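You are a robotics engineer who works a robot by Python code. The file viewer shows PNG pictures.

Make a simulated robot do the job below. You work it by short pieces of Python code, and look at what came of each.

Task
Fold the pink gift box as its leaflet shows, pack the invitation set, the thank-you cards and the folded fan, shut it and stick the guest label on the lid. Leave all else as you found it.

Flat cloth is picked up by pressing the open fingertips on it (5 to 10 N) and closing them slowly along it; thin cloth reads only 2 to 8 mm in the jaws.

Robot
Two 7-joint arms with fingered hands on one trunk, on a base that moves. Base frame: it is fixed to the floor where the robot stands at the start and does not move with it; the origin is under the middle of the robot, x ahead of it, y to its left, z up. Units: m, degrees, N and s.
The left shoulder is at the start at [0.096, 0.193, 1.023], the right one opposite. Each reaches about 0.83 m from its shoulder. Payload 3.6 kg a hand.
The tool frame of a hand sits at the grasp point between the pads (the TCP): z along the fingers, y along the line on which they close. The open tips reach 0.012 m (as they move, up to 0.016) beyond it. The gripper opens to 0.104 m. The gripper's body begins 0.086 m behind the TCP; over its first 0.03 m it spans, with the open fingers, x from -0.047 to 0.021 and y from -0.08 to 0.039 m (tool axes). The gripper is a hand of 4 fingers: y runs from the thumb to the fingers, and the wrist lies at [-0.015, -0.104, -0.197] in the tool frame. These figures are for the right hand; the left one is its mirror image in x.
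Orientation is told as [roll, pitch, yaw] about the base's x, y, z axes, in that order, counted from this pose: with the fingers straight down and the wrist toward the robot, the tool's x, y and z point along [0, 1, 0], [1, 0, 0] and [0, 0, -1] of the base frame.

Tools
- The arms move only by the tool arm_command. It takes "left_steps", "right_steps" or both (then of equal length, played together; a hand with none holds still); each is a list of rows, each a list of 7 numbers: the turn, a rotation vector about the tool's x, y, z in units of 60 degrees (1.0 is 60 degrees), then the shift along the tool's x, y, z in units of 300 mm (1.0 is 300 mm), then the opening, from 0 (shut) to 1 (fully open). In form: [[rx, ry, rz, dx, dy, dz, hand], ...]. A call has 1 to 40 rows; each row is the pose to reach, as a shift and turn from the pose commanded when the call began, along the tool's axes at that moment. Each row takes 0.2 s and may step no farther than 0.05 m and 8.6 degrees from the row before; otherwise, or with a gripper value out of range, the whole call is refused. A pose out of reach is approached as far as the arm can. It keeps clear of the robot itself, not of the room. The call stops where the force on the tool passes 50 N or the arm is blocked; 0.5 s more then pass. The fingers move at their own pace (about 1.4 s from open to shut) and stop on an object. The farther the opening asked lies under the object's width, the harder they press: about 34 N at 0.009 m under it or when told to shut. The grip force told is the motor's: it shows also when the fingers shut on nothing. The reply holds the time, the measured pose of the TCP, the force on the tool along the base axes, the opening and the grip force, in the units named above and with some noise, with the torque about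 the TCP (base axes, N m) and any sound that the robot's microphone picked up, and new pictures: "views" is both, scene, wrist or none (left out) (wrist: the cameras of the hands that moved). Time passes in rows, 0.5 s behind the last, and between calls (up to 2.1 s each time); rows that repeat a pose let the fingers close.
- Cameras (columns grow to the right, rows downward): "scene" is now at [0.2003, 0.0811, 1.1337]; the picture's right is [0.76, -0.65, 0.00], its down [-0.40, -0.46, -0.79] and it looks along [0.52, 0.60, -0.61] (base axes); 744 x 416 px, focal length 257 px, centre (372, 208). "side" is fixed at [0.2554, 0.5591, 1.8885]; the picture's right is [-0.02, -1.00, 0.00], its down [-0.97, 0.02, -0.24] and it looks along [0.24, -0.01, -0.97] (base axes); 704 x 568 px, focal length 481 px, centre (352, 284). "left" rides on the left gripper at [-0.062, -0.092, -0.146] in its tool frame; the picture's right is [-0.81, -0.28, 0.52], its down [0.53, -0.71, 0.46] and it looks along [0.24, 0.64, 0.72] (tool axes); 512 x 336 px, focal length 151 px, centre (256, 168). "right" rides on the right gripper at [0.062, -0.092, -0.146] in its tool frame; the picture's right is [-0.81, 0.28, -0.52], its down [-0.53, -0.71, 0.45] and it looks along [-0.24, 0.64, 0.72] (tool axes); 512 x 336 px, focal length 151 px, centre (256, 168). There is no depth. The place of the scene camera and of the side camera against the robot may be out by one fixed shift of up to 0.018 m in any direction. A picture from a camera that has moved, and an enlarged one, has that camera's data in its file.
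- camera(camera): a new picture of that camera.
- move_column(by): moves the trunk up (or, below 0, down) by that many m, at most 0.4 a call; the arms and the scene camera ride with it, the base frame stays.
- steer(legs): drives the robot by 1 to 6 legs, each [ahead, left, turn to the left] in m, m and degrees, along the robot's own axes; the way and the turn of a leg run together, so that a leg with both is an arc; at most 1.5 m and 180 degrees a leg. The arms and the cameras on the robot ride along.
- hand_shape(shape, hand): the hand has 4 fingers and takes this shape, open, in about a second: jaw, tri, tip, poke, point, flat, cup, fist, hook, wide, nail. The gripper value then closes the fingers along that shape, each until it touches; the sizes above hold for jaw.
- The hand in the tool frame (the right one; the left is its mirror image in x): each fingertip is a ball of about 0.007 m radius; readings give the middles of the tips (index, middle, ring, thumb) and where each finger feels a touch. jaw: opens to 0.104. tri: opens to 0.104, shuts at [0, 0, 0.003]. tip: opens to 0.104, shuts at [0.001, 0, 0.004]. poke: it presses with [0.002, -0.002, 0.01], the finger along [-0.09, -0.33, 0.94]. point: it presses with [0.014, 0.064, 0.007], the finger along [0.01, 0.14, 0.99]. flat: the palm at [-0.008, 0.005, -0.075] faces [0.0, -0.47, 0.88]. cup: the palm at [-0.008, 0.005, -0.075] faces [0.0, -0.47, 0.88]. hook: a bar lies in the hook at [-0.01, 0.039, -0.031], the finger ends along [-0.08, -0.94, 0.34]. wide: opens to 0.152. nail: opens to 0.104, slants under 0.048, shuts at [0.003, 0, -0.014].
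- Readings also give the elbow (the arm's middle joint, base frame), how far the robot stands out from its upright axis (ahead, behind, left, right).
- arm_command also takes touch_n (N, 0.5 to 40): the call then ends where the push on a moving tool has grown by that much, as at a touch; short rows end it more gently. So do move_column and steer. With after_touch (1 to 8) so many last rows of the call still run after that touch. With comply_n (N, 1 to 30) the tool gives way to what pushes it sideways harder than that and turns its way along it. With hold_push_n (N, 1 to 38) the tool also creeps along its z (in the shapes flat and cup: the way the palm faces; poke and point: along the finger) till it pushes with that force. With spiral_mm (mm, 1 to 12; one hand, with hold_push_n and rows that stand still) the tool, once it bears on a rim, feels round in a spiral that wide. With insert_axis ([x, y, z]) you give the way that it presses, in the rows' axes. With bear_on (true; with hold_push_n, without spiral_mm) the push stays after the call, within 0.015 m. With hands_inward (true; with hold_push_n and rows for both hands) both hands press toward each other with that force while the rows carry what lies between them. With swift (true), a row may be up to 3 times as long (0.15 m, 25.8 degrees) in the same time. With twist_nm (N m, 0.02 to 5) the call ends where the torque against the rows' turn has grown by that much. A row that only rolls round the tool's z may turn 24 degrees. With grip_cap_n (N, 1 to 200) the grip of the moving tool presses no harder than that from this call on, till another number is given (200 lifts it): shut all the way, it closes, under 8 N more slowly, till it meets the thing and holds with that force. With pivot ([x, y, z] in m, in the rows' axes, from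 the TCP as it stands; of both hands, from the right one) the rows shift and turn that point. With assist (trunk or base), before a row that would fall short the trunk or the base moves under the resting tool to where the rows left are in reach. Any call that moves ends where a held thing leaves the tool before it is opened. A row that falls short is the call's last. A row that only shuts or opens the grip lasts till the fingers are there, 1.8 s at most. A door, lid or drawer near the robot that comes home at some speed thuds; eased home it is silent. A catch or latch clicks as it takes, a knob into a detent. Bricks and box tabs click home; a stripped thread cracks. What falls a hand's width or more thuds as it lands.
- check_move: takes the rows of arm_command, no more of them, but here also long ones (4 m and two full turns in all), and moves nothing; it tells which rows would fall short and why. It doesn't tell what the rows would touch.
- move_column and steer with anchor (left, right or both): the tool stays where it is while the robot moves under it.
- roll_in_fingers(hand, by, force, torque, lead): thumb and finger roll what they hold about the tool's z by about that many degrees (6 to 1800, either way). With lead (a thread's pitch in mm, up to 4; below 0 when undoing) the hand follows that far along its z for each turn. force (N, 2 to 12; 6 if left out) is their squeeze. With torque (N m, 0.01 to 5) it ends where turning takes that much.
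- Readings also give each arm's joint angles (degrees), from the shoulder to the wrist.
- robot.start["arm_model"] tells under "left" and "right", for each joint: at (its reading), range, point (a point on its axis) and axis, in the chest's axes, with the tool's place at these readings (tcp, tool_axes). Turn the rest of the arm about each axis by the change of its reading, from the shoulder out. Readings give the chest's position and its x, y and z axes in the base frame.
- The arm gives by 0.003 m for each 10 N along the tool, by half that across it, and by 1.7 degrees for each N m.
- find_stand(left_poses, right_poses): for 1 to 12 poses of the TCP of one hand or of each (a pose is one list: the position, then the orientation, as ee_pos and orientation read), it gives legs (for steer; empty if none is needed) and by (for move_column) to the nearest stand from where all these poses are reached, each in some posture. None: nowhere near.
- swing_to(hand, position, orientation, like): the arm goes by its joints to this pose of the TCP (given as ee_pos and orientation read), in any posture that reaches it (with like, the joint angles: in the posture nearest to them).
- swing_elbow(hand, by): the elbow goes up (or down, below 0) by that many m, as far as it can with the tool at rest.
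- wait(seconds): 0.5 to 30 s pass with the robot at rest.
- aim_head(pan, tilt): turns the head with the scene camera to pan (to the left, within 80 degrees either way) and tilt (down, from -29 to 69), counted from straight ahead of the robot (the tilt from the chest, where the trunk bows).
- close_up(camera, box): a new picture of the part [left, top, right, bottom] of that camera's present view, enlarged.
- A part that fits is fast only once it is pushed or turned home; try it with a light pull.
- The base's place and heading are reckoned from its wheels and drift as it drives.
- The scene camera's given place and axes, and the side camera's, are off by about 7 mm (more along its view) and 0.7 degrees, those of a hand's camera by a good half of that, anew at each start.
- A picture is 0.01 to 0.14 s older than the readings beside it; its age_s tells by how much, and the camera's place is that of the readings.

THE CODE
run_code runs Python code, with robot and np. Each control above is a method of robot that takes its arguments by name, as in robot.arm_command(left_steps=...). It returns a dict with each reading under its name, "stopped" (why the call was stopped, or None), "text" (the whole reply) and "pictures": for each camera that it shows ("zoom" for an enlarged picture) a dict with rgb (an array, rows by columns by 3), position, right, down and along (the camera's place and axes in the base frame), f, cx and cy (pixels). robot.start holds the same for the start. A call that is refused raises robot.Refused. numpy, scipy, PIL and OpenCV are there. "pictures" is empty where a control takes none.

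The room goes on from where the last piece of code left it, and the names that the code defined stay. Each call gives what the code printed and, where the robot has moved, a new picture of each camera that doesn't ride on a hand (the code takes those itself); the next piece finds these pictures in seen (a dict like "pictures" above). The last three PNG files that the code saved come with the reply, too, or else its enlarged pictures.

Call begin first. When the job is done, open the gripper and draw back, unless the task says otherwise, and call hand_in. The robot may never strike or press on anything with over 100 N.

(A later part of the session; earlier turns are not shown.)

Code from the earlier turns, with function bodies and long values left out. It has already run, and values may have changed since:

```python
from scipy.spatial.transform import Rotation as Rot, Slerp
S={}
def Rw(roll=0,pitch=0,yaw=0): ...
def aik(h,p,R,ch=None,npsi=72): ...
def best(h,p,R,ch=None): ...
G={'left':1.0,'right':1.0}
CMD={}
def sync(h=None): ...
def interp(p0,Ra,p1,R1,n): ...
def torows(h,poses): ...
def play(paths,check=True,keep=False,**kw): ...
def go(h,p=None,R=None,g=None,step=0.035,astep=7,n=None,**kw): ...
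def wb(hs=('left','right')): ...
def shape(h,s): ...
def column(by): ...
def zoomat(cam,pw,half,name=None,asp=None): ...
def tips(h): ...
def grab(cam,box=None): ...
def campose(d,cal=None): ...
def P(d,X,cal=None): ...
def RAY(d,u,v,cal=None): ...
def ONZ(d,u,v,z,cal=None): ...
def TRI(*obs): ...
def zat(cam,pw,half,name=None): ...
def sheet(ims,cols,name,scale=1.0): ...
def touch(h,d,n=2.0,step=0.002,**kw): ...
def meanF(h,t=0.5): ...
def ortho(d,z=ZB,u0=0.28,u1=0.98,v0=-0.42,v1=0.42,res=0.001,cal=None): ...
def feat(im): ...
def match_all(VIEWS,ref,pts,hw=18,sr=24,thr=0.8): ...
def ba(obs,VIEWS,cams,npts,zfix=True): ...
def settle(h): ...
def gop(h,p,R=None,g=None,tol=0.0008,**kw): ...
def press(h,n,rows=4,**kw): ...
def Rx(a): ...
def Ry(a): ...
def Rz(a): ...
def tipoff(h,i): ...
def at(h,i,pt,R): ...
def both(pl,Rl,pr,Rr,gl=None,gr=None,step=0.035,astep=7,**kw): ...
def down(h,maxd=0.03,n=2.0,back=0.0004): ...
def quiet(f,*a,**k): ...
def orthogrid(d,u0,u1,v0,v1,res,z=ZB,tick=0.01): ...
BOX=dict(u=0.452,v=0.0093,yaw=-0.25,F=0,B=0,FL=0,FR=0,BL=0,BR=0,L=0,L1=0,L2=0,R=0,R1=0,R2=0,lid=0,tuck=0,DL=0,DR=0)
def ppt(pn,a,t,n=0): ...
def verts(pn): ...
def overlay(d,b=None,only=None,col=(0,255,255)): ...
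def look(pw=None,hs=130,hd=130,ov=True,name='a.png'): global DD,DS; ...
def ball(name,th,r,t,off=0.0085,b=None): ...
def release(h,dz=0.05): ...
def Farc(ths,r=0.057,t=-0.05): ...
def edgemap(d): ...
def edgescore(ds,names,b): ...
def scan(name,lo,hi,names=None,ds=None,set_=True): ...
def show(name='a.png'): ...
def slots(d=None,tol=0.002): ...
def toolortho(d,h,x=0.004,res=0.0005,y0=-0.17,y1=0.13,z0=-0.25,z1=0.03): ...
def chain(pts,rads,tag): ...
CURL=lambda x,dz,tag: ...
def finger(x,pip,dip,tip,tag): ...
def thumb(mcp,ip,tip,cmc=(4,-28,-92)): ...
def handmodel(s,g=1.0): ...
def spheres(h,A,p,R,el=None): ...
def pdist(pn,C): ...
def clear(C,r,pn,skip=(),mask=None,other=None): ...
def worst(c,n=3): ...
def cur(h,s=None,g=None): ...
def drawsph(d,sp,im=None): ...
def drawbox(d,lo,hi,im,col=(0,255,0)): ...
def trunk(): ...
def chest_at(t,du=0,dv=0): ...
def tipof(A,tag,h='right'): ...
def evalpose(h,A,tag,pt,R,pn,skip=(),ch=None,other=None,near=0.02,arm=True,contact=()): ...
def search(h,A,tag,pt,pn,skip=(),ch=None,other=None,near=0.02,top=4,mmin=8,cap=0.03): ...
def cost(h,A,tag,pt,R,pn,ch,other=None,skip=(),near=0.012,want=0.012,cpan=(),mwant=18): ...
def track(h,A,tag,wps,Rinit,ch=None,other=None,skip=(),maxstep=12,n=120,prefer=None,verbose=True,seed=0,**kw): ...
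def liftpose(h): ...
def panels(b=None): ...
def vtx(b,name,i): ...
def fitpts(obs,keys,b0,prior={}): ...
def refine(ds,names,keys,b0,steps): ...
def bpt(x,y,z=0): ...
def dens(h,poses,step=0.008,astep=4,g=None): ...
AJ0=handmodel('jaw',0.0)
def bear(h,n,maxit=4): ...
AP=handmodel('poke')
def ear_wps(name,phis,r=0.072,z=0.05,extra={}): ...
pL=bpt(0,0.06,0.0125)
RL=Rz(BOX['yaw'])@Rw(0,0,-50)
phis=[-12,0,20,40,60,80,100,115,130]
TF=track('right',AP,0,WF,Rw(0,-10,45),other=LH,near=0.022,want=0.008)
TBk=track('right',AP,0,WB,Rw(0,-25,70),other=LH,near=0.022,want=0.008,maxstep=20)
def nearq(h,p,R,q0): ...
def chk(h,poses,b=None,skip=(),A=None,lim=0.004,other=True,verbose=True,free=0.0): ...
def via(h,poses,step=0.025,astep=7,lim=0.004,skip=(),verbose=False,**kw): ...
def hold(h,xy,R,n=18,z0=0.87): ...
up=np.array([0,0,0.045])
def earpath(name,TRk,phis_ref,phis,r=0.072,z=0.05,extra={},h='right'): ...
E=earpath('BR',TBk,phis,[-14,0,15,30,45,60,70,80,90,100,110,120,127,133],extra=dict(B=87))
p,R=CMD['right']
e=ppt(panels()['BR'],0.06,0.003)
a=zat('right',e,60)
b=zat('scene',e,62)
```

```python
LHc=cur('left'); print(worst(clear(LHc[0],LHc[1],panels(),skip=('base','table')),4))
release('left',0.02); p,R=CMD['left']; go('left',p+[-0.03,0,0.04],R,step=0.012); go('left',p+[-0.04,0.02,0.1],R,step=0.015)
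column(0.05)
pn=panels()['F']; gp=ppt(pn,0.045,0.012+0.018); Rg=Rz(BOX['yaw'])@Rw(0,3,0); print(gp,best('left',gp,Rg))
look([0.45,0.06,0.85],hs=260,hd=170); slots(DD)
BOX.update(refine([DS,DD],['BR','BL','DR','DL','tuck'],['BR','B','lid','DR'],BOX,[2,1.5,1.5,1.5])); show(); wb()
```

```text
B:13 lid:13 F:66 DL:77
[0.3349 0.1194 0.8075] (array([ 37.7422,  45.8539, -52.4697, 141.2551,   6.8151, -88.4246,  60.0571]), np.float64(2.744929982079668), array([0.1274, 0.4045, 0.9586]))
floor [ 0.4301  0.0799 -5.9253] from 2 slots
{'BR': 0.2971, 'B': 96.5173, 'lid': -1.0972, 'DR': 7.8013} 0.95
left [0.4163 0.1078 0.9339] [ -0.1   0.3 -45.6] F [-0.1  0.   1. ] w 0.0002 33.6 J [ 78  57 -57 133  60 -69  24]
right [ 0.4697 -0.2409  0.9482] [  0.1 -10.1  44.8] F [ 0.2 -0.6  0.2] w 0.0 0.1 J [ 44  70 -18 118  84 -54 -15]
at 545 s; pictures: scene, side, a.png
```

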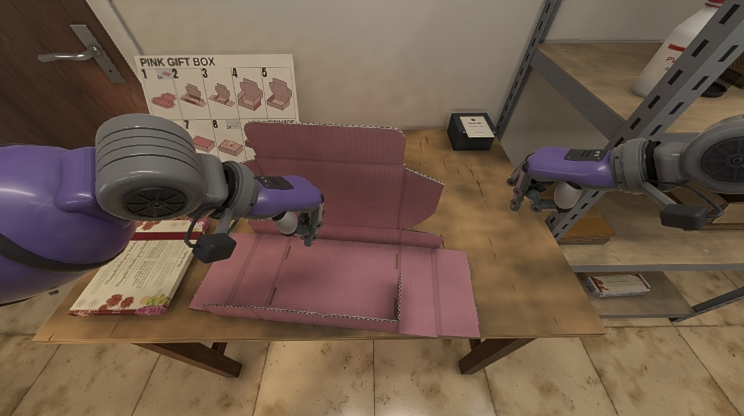

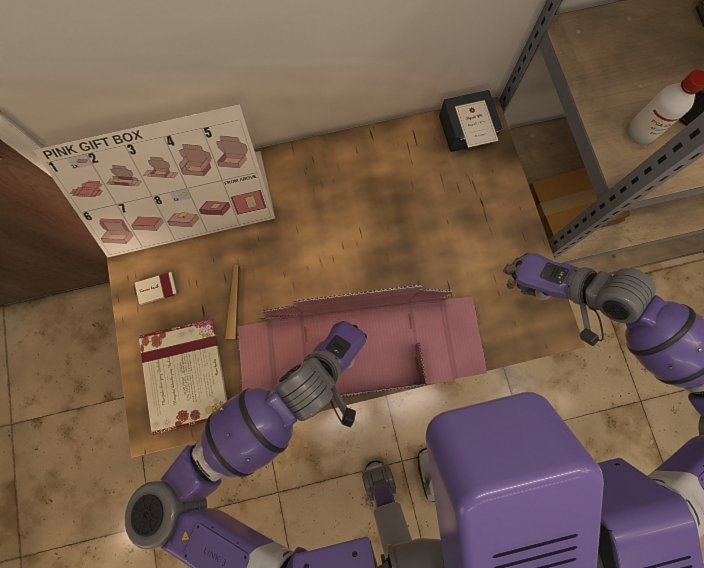

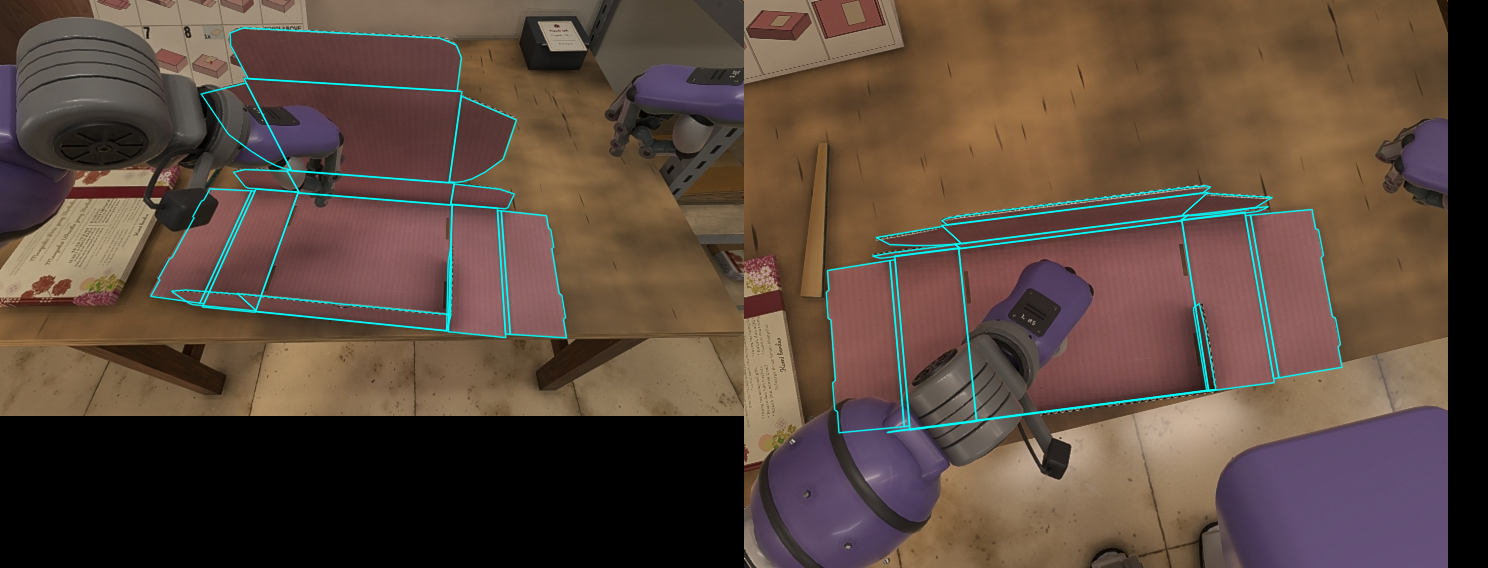

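```python
via('left',[(np.array([0.43,0.3,0.95]),Rw(0,0,-30))])
shape('right','jaw'); go('right',g=0.4,n=5)
gp=ppt(panels()['F'],0.045,-0.022); Rg=Rz(BOX['yaw'])@Rw(0,0,0); print(best('right',gp,Rg))
via('right',[(np.array([0.40,-0.1,0.91]),Rw(0,0,10)),(gp+[0,0,0.05],Rg)]); gop('right',gp,Rg,step=0.01)
go('right',g=0.0,n=5,grip_cap_n=25,keep=True); wb(['right'])
p,R=CMD['right']; tgt=np.array([0.485-0.097,-0.005-0.022,p[2]+0.002])
play({'right':dens('right',[(p+[0.012,0,0.002],R),(np.array([p[0]+0.03,tgt[1],tgt[2]]),Rz(5.9)@R),(tgt,Rz(5.9)@R)],step=0.005,astep=1)},keep=True); print(meanF('right'))
BOX.update(u=0.485,v=-0.005,yaw=0); look([0.48,0,0.85],hs=260,hd=170); slots(DD); show()
```

```text
(array([  85.2247,    8.4395, -103.8451,  120.4585,   21.062 , -109.3048,  115.2191]), np.float64(5.6951613646388495), array([ 0.3275, -0.2065,  1.0154]))
right [0.3308 0.0689 0.8076] [-0.3 -0.1 -6. ] F [0.2 0.7 0.1] w 0.0002 24.8 J [  86    8 -105  120   22 -109  117]
right_touch: [[0.0055, -0.0004, 0.0034], [-0.0101, -0.0011, 0.0029], [-0.0282, -0.0023, 0.0009], [0.0002, -0.0045, 0.0014]]
[-0.065  -0.1599 -0.27  ]
floor [ 0.4828 -0.0163 -7.0034] from 3 slots
at 566 s; pictures: scene, side, a.png
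```

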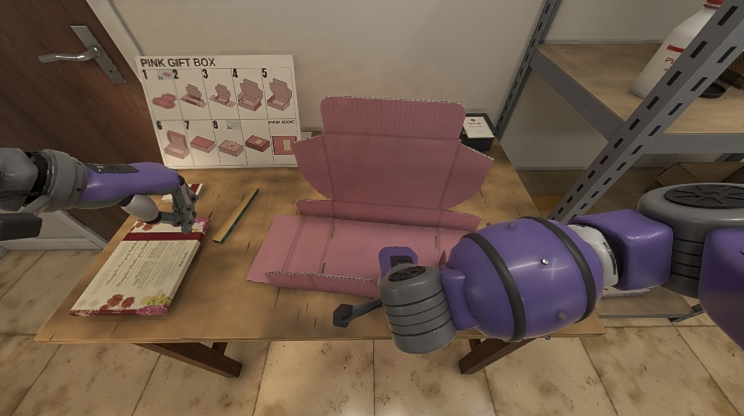

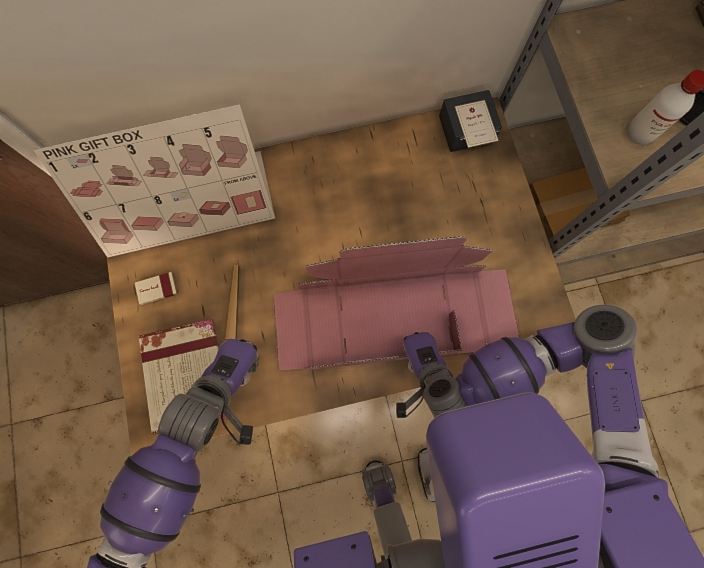

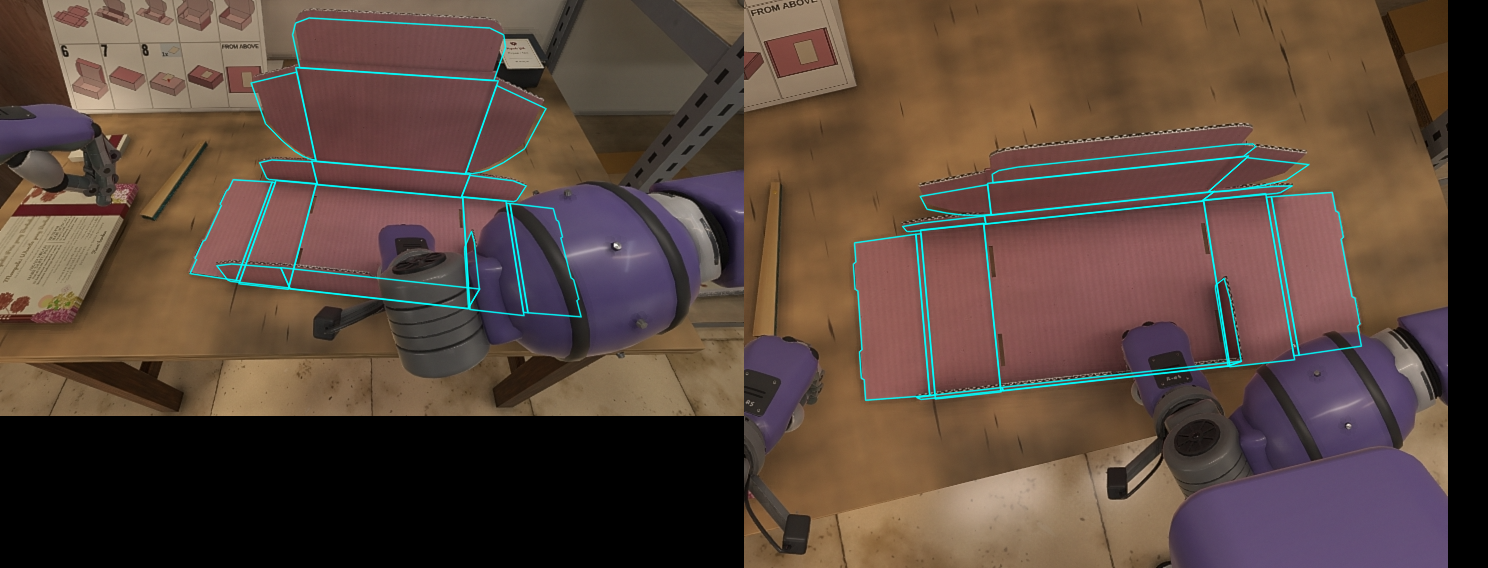

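```python
for i in range(3):
    if abs(BOX['yaw'])<1.2: break
    p,R=CMD['right']; go('right',p+[0,np.radians(BOX['yaw'])*0.1,0],Rz(-BOX['yaw']*0.6)@R,step=0.003,astep=1,keep=True)
    BOX['yaw']*=0.4; slots()
p,R=CMD['right']; go('right',p-[0,0,0.002],R,keep=True); go('right',g=0.4,n=5,keep=True,grip_cap_n=200); go('right',p+[0,0,0.055],R,step=0.012)
via('right',[(np.array([0.45,-0.25,0.92]),Rw(0,-5,30))])
look([0.48,0,0.85],hs=260,hd=170); slots(DD)
BOX.update(refine([DS,DD],['BR','BL','DR','DL','tuck'],['BR','B','lid','DR'],dict(BOX,B=93),[2,1.5,1.5,1.5]))
BOX.update(refine([DS,DD],['FR','F','FL'],['FR','F','FL'],dict(BOX,F=91),[3,1,1])); show()
```

```text
floor [ 0.4823 -0.0243 -4.2953] from 3 slots
floor [ 0.4815 -0.0292 -2.0587] from 3 slots
floor [ 0.4814 -0.031  -1.1735] from 3 slots
floor [ 0.4807 -0.0309 -1.137 ] from 3 slots
{'BR': 1.2349, 'B': 94.1212, 'lid': -1.0559, 'DR': 7.9071} 1.01
{'FR': 90.3578, 'F': 91.4964, 'FL': -1.4462} 0.93
at 576 s; pictures: scene, side, a.png
```

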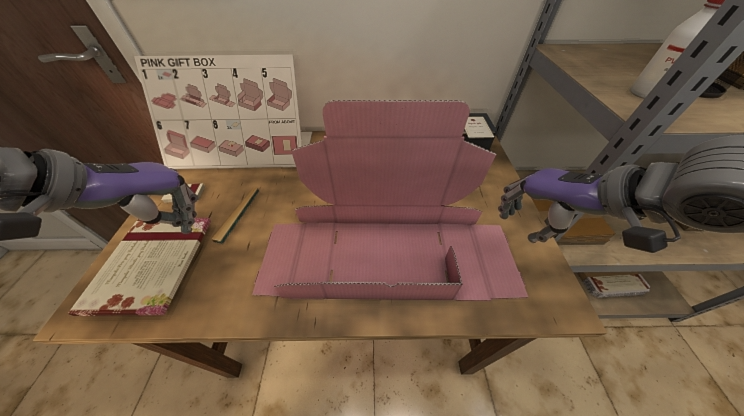

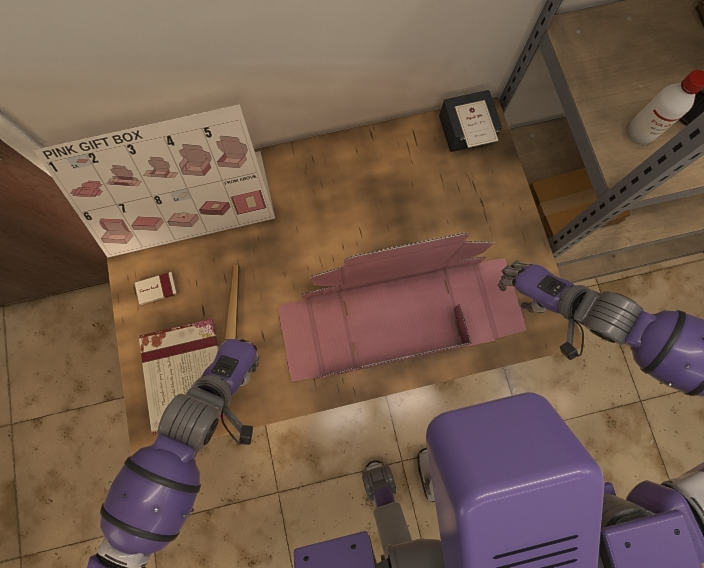

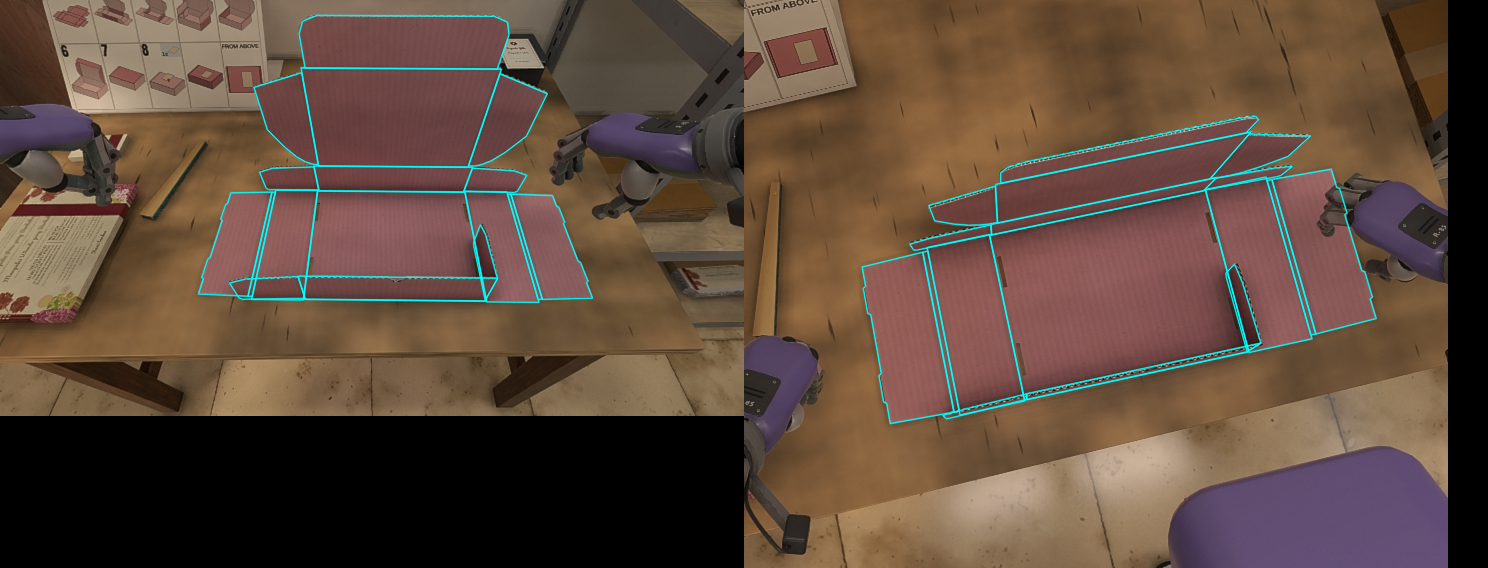

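```python
column(-0.02)
go('right',g=0.0,n=5)
pR=bpt(-0.01,-0.025,0.0125);RR=Rz(BOX['yaw'])@Rw(0,0,50);q,m,el=best('right',pR,RR);RH=spheres('right',AJ0,pR,RR,el)
print(m,worst(clear(RH[0],RH[1],panels(),skip=('base','table'))))
WF=ear_wps('FL',phis,z=0.04,extra=dict(F=92)); TFL=track('left',AP,0,WF,Rw(-10,-14,-55),other=RH,near=0.03,want=0.008,maxstep=20)
WB=ear_wps('BL',phis,z=0.04,extra=dict(F=91,FL=92,B=93)); TBL=track('left',AP,0,WB,Rw(0,-25,-70),other=RH,near=0.03,want=0.008,maxstep=20)
```

```text
35.13997856223915 B:48 lid:48 F:52
0 [0.366 0.168 0.803] [-10. -15. -55.] J 0.0 m 22 FL:3 F:52 table:59 L:64 [ 20.  60. -15. 121.  88. -44. -35.]
1 [0.381 0.171 0.803] [ -9. -17. -56.] J 0.0 m 25 FL:-0 table:57 F:58 L:59 [ 22.  61. -17. 118.  93. -42. -41.]
2 [0.406 0.169 0.802] [ -9. -18. -56.] J 0.0 m 30 FL:1 L2:53 L1:53 L:55 [ 27.  56. -18. 113.  93. -46. -42.]
3 [0.429 0.158 0.801] [ -9. -18. -56.] J 0.0 m 34 FL:1 L2:52 L1:52 L:52 [ 35.  54. -24. 110.  92. -47. -41.]
4 [0.447 0.141 0.8  ] [ -9. -18. -56.] J 0.0 m 36 FL:2 L:51 L1:52 L2:53 [ 40.  51. -28. 107.  89. -47. -38.]
5 [0.457 0.118 0.8  ] [ -9. -18. -56.] J 0.0 m 37 FL:2 L:51 table:54 F:56 [ 44.  48. -31. 106.  85. -48. -35.]
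6 [0.46  0.093 0.8  ] [ -9. -18. -56.] J 0.0 m 37 FL:3 F:45 L:51 base:53 [ 46.  44. -33. 107.  79. -48. -30.]
7 [0.456 0.074 0.8  ] [ -9. -18. -56.] J 0.0 m 35 FL:3 F:33 base:51 L:51 [ 46.  42. -34. 108.  75. -48. -27.]
8 [0.447 0.058 0.8  ] [ -9. -18. -56.] J 0.0 m 33 FL:2 F:17 base:51 table:54 [ 48.  44. -40. 110.  72. -45. -21.]
0 [0.603 0.163 0.804] [ -2. -22. -72.] J 0.1 m 49 BL:1 DL:25 L2:52 L1:53 [ 79.  34. -48.  52. -66.  65.  98.]
1 [0.588 0.167 0.803] [ -2. -22. -72.] J 0.0 m 50 BL:2 DL:21 L2:51 L1:53 [ 75.  37. -46.  58. -67.  64. 100.]
2 [0.563 0.166 0.802] [ -2. -22. -72.] J 0.0 m 55 BL:2 DL:23 L2:50 B:51 [ 72.  42. -48.  67. -64.  60. 103.]
3 [0.54  0.156 0.8  ] [ -2. -22. -72.] J 0.0 m 57 BL:2 DL:22 B:44 L2:48 [ 66.  44. -45.  76. -68.  58. 107.]
4 [0.521 0.139 0.799] [ -2. -22. -72.] J 0.0 m 52 BL:2 DL:19 B:36 lid:43 [ 57.  39. -31.  83.  99. -62. -67.]
5 [0.509 0.117 0.799] [ -2. -22. -72.] J 0.0 m 56 BL:1 DL:21 FL:28 B:29 [ 56.  40. -35.  87.  99. -58. -63.]
6 [0.506 0.092 0.799] [ -2. -22. -72.] J 0.0 m 54 BL:1 FL:17 DL:24 lid:28 [ 56.  38. -34.  89.  94. -57. -59.]
7 [0.509 0.073 0.799] [ -2. -22. -72.] J 0.0 m 54 BL:1 FL:7 DL:21 lid:22 [ 59.  38. -40.  89.  95. -53. -58.]
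8 [0.517 0.056 0.799] [  1. -21. -72.] J 0.0 m 53 BL:2 FL:8 lid:17 DL:18 [ 59.  35. -40.  91.  88. -51. -53.]
at 580 s; pictures: scene, side
```

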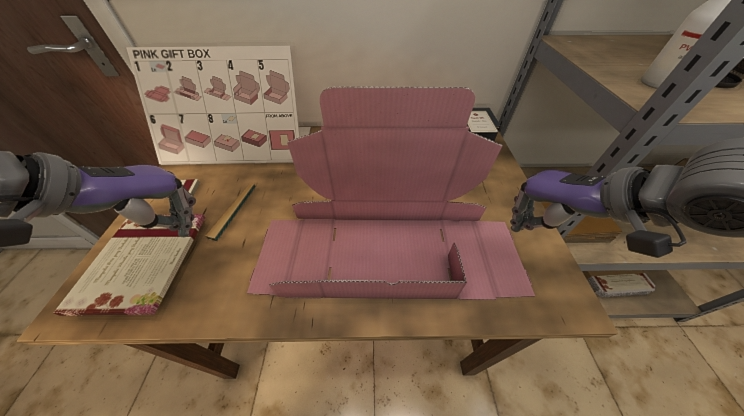

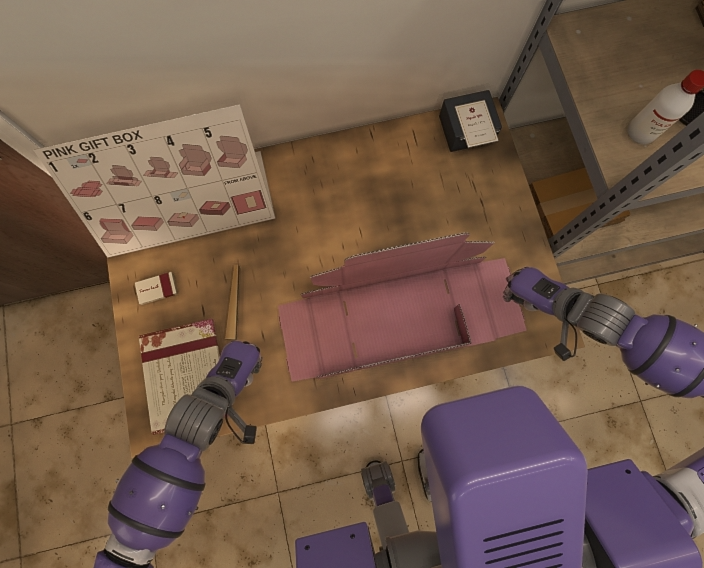

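```python
hold('right',pR,RR,n=20,z0=0.88)
shape('left','poke')
def fold_ear(h,name,TRk,approach,z,extra,top=134):
    E=earpath(name,TRk,phis,[-14,0,7,15,30,45,60,70,80,90,100,110,120,127,top],z=z,extra=extra,h=h)
    via(h,[(E[0][0]+np.array(a),E[0][1]) for a in approach]+[E[0]],step=0.015,lim=0.001,verbose=True); gop(h,*E[0])
    play({h:dens(h,E[1:4],step=0.003)},keep=True); F=meanF(h,1.0); print('at 15',F.round(1))
    s=1 if name[1]=='L' else -1
    look(bpt(0,0.1*s,0.04),hs=170,hd=110); scan(name,-5,30)
    if BOX[name]<9 or np.linalg.norm(F)>2.5: show(); print('caught'); return E,False
    play({h:dens(h,E[4:7])},keep=True); F=meanF(h); print('at 60',F.round(1))
    if np.linalg.norm(F)>3: look(); return E,False
    play({h:dens(h,E[7:])},keep=True); print('at top',meanF(h).round(1))
    play({h:dens(h,E[-2:6:-1])},keep=True); BOX[name]=91
    return E,True
E,ok=fold_ear('left','FL',TFL,[[0.03,0.03,0.09],[0,0,0.06]],0.04,dict(F=92))
if ok:
    p,R=CMD['left']; go('left',p+[0.0,0.04,0.055],R,step=0.012)
    look(bpt(0,0.08,0.04),hs=170,hd=110); slots(DD); BOX.update(refine([DS,DD],['FL','F'],['FL','F'],dict(BOX,FL=91,F=91),[3,1])); show()
```

```text
bear [-1.9 -1.7 19.2] [ 0.4719 -0.0545  0.773 ]
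clear FL:3 table:35 L:39
at 15 [-0.3  0.3  0.2]
FL [(11.0, 0.76), (-2.0, 0.73), (26.5, 0.52)]
at 60 [0.  0.4 0.5]
at top [0.3 1.1 0.5]
floor [ 0.4809 -0.031  -1.1552] from 2 slots
{'FL': 93.3951, 'F': 87.0012} 0.95
at 619 s; pictures: scene, side, a.png
```

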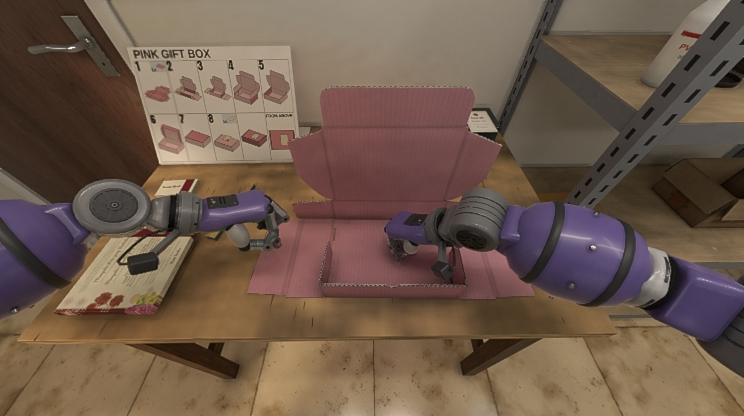

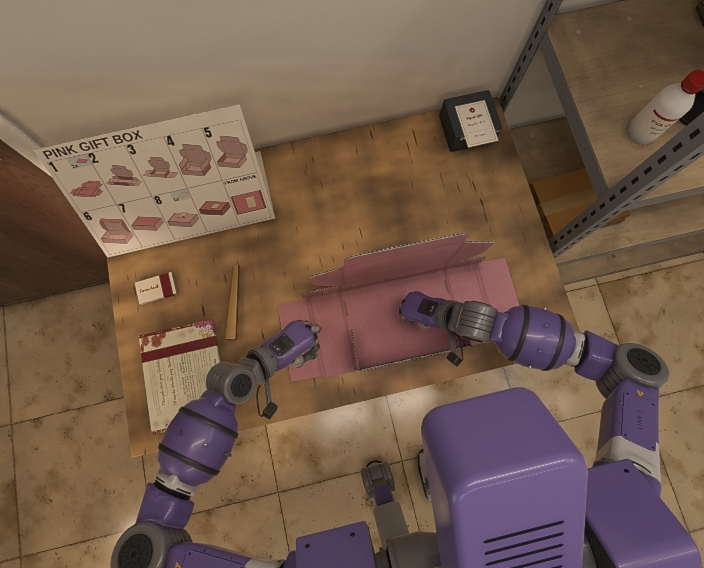

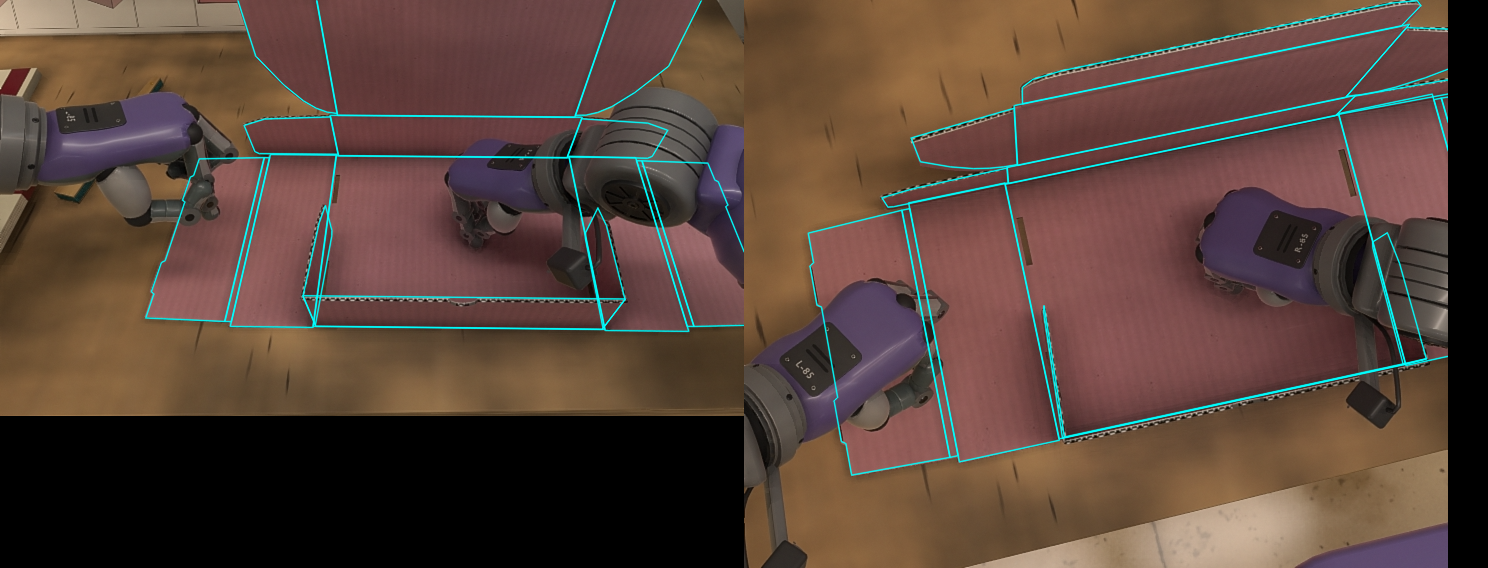

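```python
E,ok=fold_ear('left','BL',TBL,[[-0.07,0.07,0.06],[0,0.07,0.02],[0,0.03,0.0]],0.04,dict(B=93))
if ok:
    p,R=CMD['left']; go('left',p+[-0.02,0.05,0.04],R,step=0.012)
    look(bpt(0,0.06,0.06),hs=190,hd=120); slots(DD); BOX.update(refine([DS,DD],['BL','DL','DR'],['BL','B','lid'],dict(BOX,BL=91,B=91),[3,1.5,1])); show()
```

```text
clear BL:4 DL:28 table:36
at 15 [0.8 1.1 0.4]
BL [(16.5, 0.79), (8.5, 0.62), (-0.5, 0.56)]
at 60 [0.3 0.6 0.2]
at top [-0.8  1.9  3. ]
floor [ 0.4756 -0.0351  1.5071] from 2 slots
{'BL': 102.9882, 'B': 93.7922, 'lid': -3.8887} 1.01
at 640 s; pictures: scene, side, a.png
```

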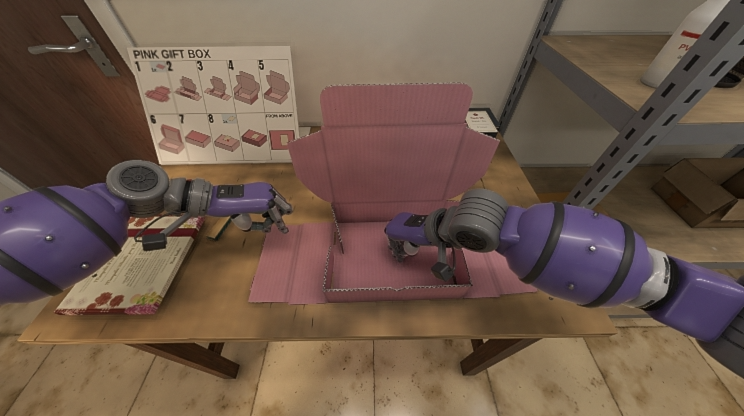

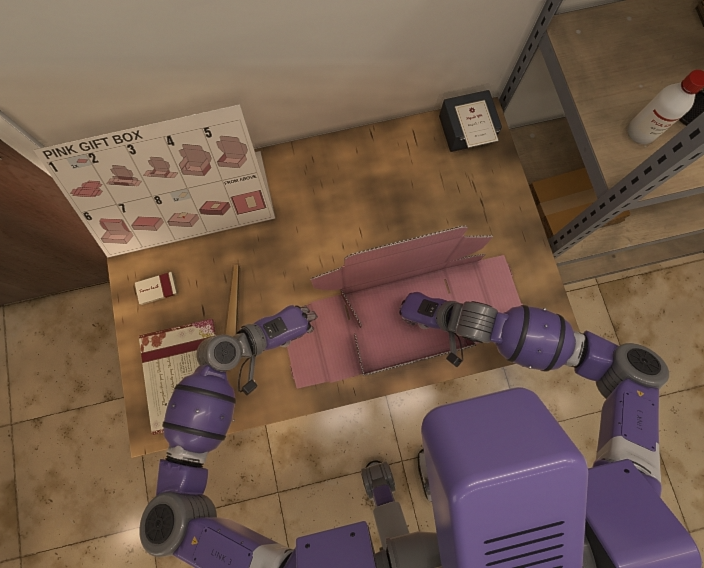

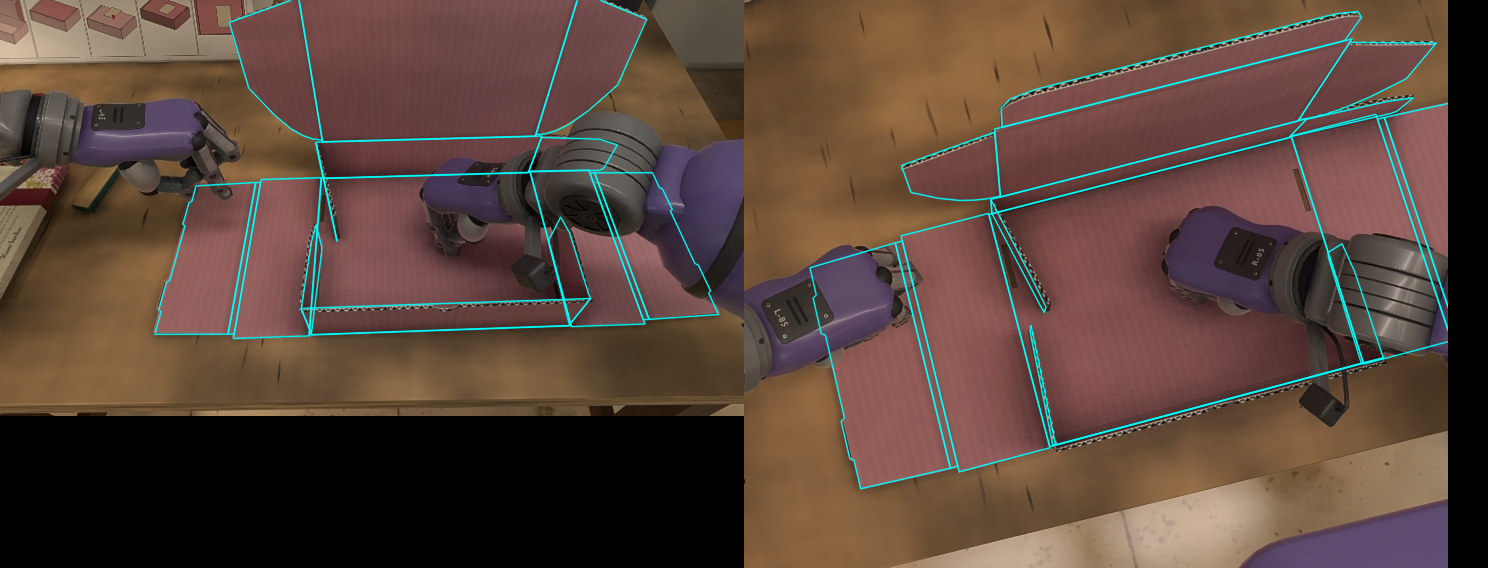

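```python
R=Rz(BOX['yaw'])@Rw(-5,-5,-65)
E=[(ball('BL',ph,0.075,0.045,off=-0.0085)-R@tipof(AP,0,'left'),R) for ph in (114,105,98,92,87)]
via('left',[(E[0][0]+[-0.01,0.03,0.06],R),(E[0][0]+[0,0,0.04],R),E[0]],step=0.012,lim=0.001,verbose=True); gop('left',*E[0])
play({'left':dens('left',E[1:],step=0.003)},keep=True); print(meanF('left').round(1))
play({'left':dens('left',E[-2:0:-1],step=0.005)},keep=True)
p,R=CMD['left']; go('left',p+[-0.005,0,0.045],R,step=0.012); go('left',p+[-0.03,0.12,0.07],R)
look(bpt(0,0.06,0.06),hs=190,hd=120); slots(DD); BOX.update(refine([DS,DD],['BL','DL','DR'],['BL','B','lid'],dict(BOX,BL=92,B=92),[3,1.5,1])); show()
```

```text
clear BL:5 lid:6 DL:13
[ 0.2 -0.3  0.5]
no slot fit 1
{'BL': 94.143, 'B': 93.75, 'lid': -3.8765} 1.07
at 653 s; pictures: scene, side, a.png
```

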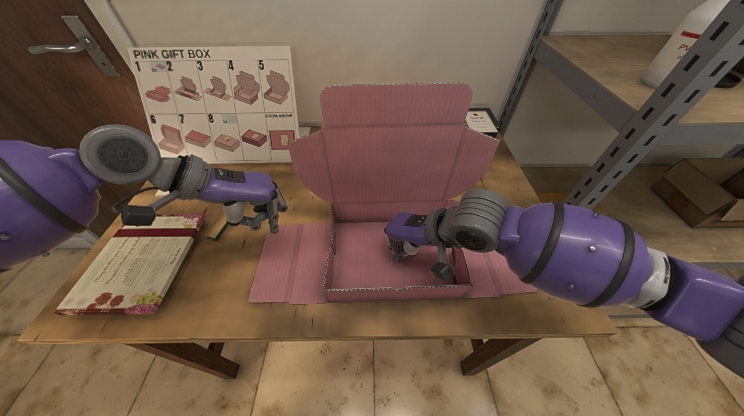

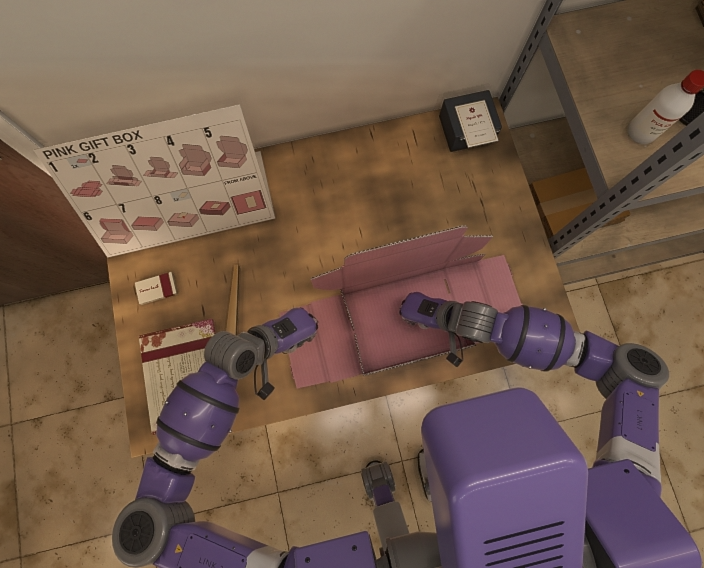

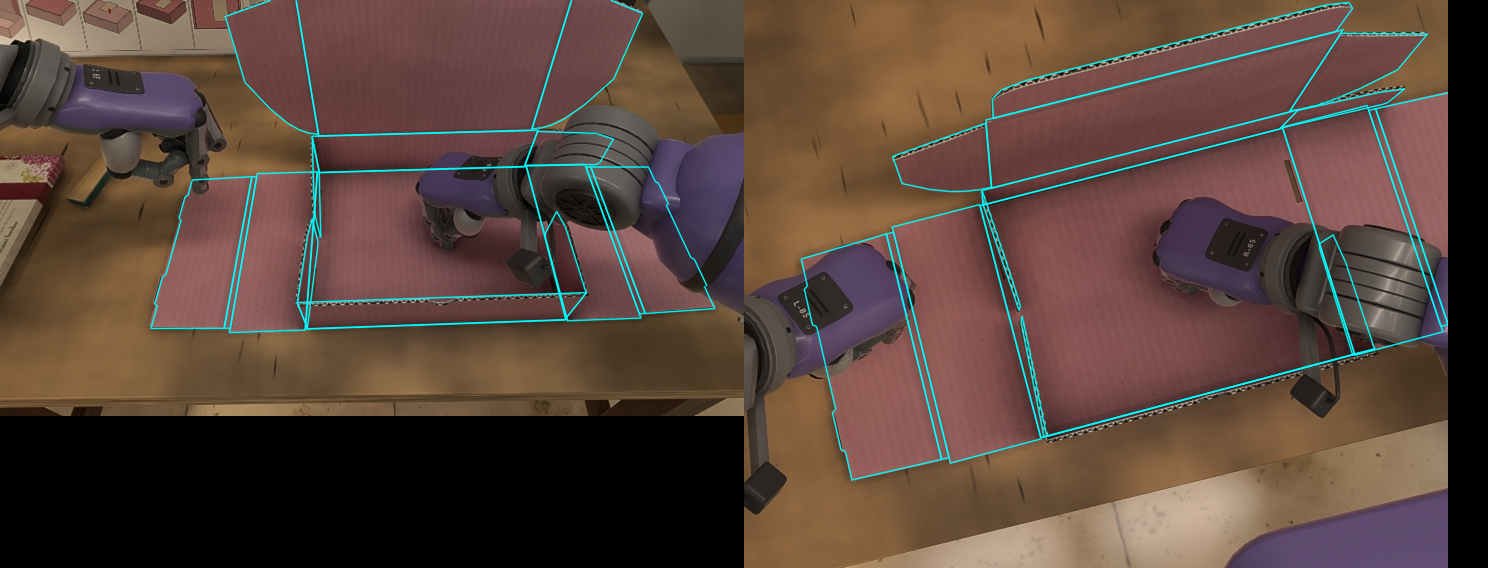

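```python
release('right',0.03); p,R=CMD['right']; via('right',[(p+[-0.01,0,0.07],R)],skip=('base',))
pt=bpt(-0.01,-0.255,0.0125); Rp=Rw(0,0,35)
via('right',[(pt+[0,0,0.1],Rp),(pt+[0,0,0.02],Rp)]); quiet(touch,'right',[0,0,-0.03],n=3,step=0.001); bear('right',6,2); release('right',0.08)
shape('left','jaw'); go('left',g=0.0,n=8)
pL=bpt(-0.01,0.0,0.0125);RL=Rz(BOX['yaw'])@Rw(0,0,-50)
hold('left',pL,RL,n=20,z0=0.88); LH=cur('left')
look(bpt(0,-0.08,0.05),hs=190,hd=120); slots(DD); BOX.update(refine([DS,DD],['R2','R'],['u','v','yaw','R','R1'],BOX,[0.0005,0.0005,0.2,0.3,0.3])); show()
WB=ear_wps('BR',phis,z=0.04,extra=dict(F=88,B=93)); TBR=track('right',AP,0,WB,Rw(0,-22,60),other=LH,near=0.03,want=0.008,maxstep=20)
```

```text
bear [-0.3 -0.1  3.8] [ 0.4753 -0.2914  0.7728]
bear [-2.3  0.3 17.7] [ 0.4687 -0.0375  0.773 ]
floor [ 0.4755 -0.0355  1.5687] from 2 slots
{'u': 0.4755, 'v': -0.0361, 'yaw': 1.586, 'R': 0.3412, 'R1': -0.3736} 0.89
0 [ 0.599 -0.229  0.804] [  3. -16.  63.] J 0.1 m 50 BR:0 DR:26 post:30 shelf:35 [ 76.  41. -44.  55. -71.  64. 106.]
1 [ 0.584 -0.233  0.803] [  3. -16.  63.] J 0.0 m 53 BR:4 DR:19 post:29 shelf:35 [ 75.  45. -47.  61. -67.  61. 107.]
2 [ 0.559 -0.232  0.802] [  3. -16.  63.] J 0.0 m 55 BR:3 DR:14 post:41 shelf:48 [ 68.  48. -43.  69. -70.  60. 110.]
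3 [ 0.536 -0.223  0.8  ] [  3. -16.  63.] J 0.0 m 53 BR:1 DR:18 B:43 lid:50 [ 59.  48. -32.  78. 102. -62. -65.]
4 [ 0.517 -0.206  0.799] [  4. -17.  62.] J 0.0 m 54 BR:1 DR:15 B:37 lid:43 [ 54.  47. -28.  85.  99. -60. -60.]
5 [ 0.505 -0.184  0.799] [  5. -18.  61.] J 0.0 m 54 BR:0 DR:16 B:28 FR:31 [ 50.  46. -25.  90.  96. -58. -56.]
6 [ 0.502 -0.159  0.799] [  5. -20.  61.] J 0.0 m 51 BR:0 FR:10 DR:23 lid:26 [ 50.  47. -30.  93.  97. -52. -55.]
7 [ 0.505 -0.14   0.799] [  4. -22.  62.] J 0.0 m 51 BR:1 FR:3 DR:23 lid:23 [ 51.  45. -31.  92.  97. -52. -56.]
8 [ 0.512 -0.123  0.799] [  0. -19.  66.] J 0.1 m 51 BR:1 FR:7 lid:16 B:19 [ 53.  42. -32.  93.  90. -54. -53.]
at 686 s; pictures: scene, side, a.png
```

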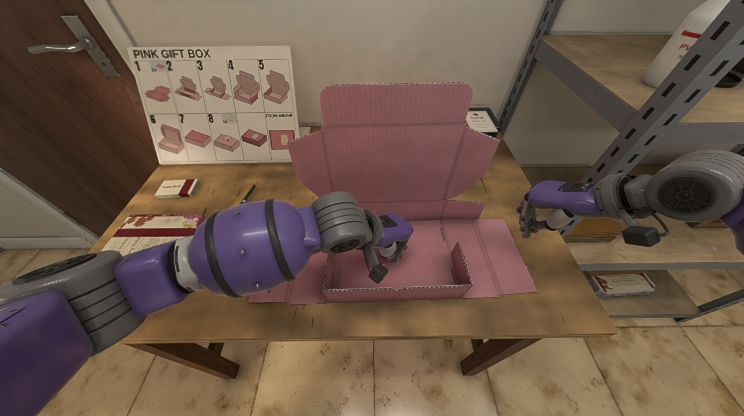

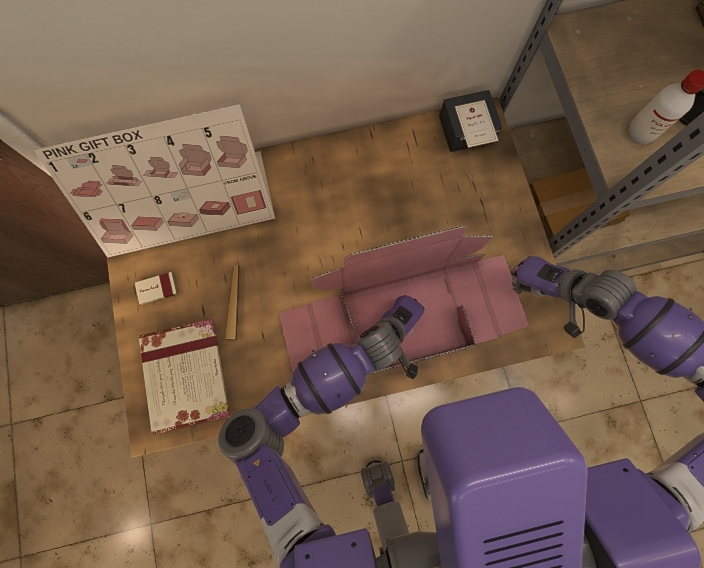

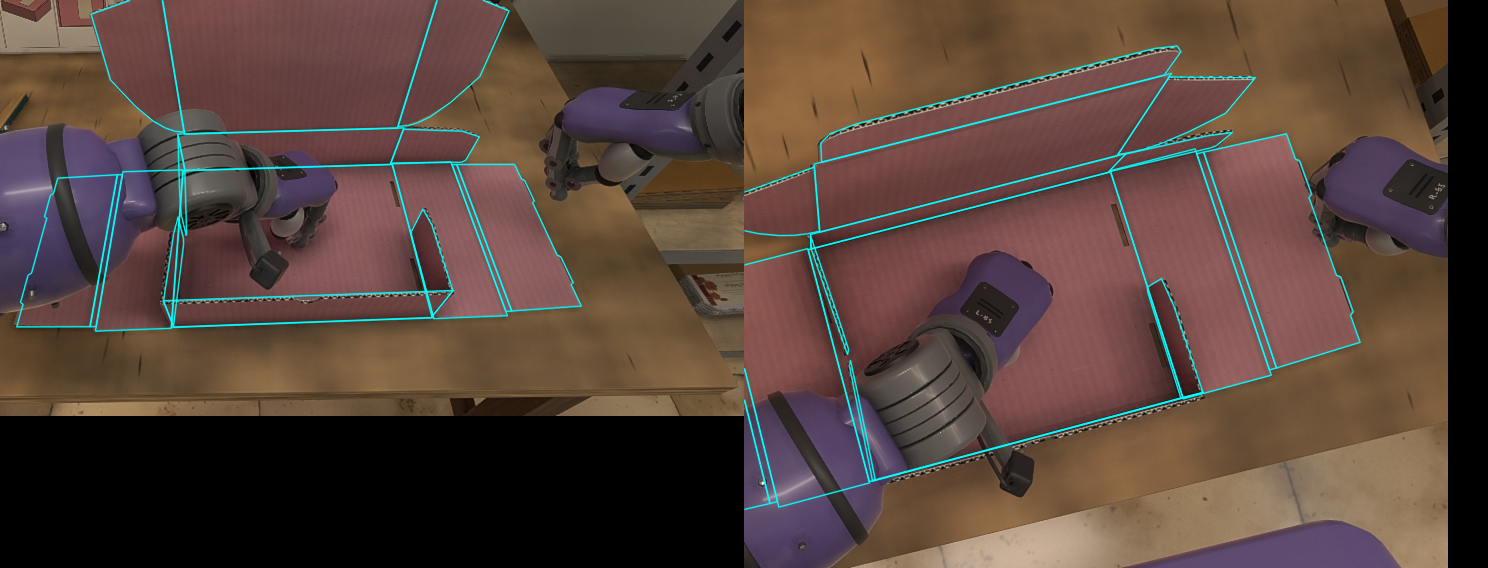

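```python
shape('right','poke')
E,ok=fold_ear('right','BR',TBR,[[-0.07,-0.022,0.06],[-0.003,-0.022,0.05],[0,-0.015,0.01]],0.04,dict(B=93),top=129)
if ok:
    p,R=CMD['right']; go('right',p+[-0.025,-0.04,0.045],R,step=0.012)
    look(bpt(0,-0.06,0.06),hs=190,hd=120); BOX.update(refine([DS,DD],['R2','L2','R','L'],['u','v','yaw'],BOX,[0.002,0.002,0.8])); BOX.update(refine([DS,DD],['BR','DL','DR'],['BR','B','lid'],dict(BOX,BR=93,B=92),[3,1.5,1])); show()
```

```text
clear BR:3 post:9 shelf:15
at 15 [ 0.5 -0.3  0. ]
BR [(13.5, 0.74), (1.5, 0.58)]
at 60 [ 0.9 -0.2 -0.2]
at top [-0.8 -0.3  0.5]
{'u': 0.4758, 'v': -0.0362, 'yaw': 1.5286} 0.66
{'BR': 93.4962, 'B': 93.4734, 'lid': -3.5447} 0.97
at 710 s; pictures: scene, side, a.png
```

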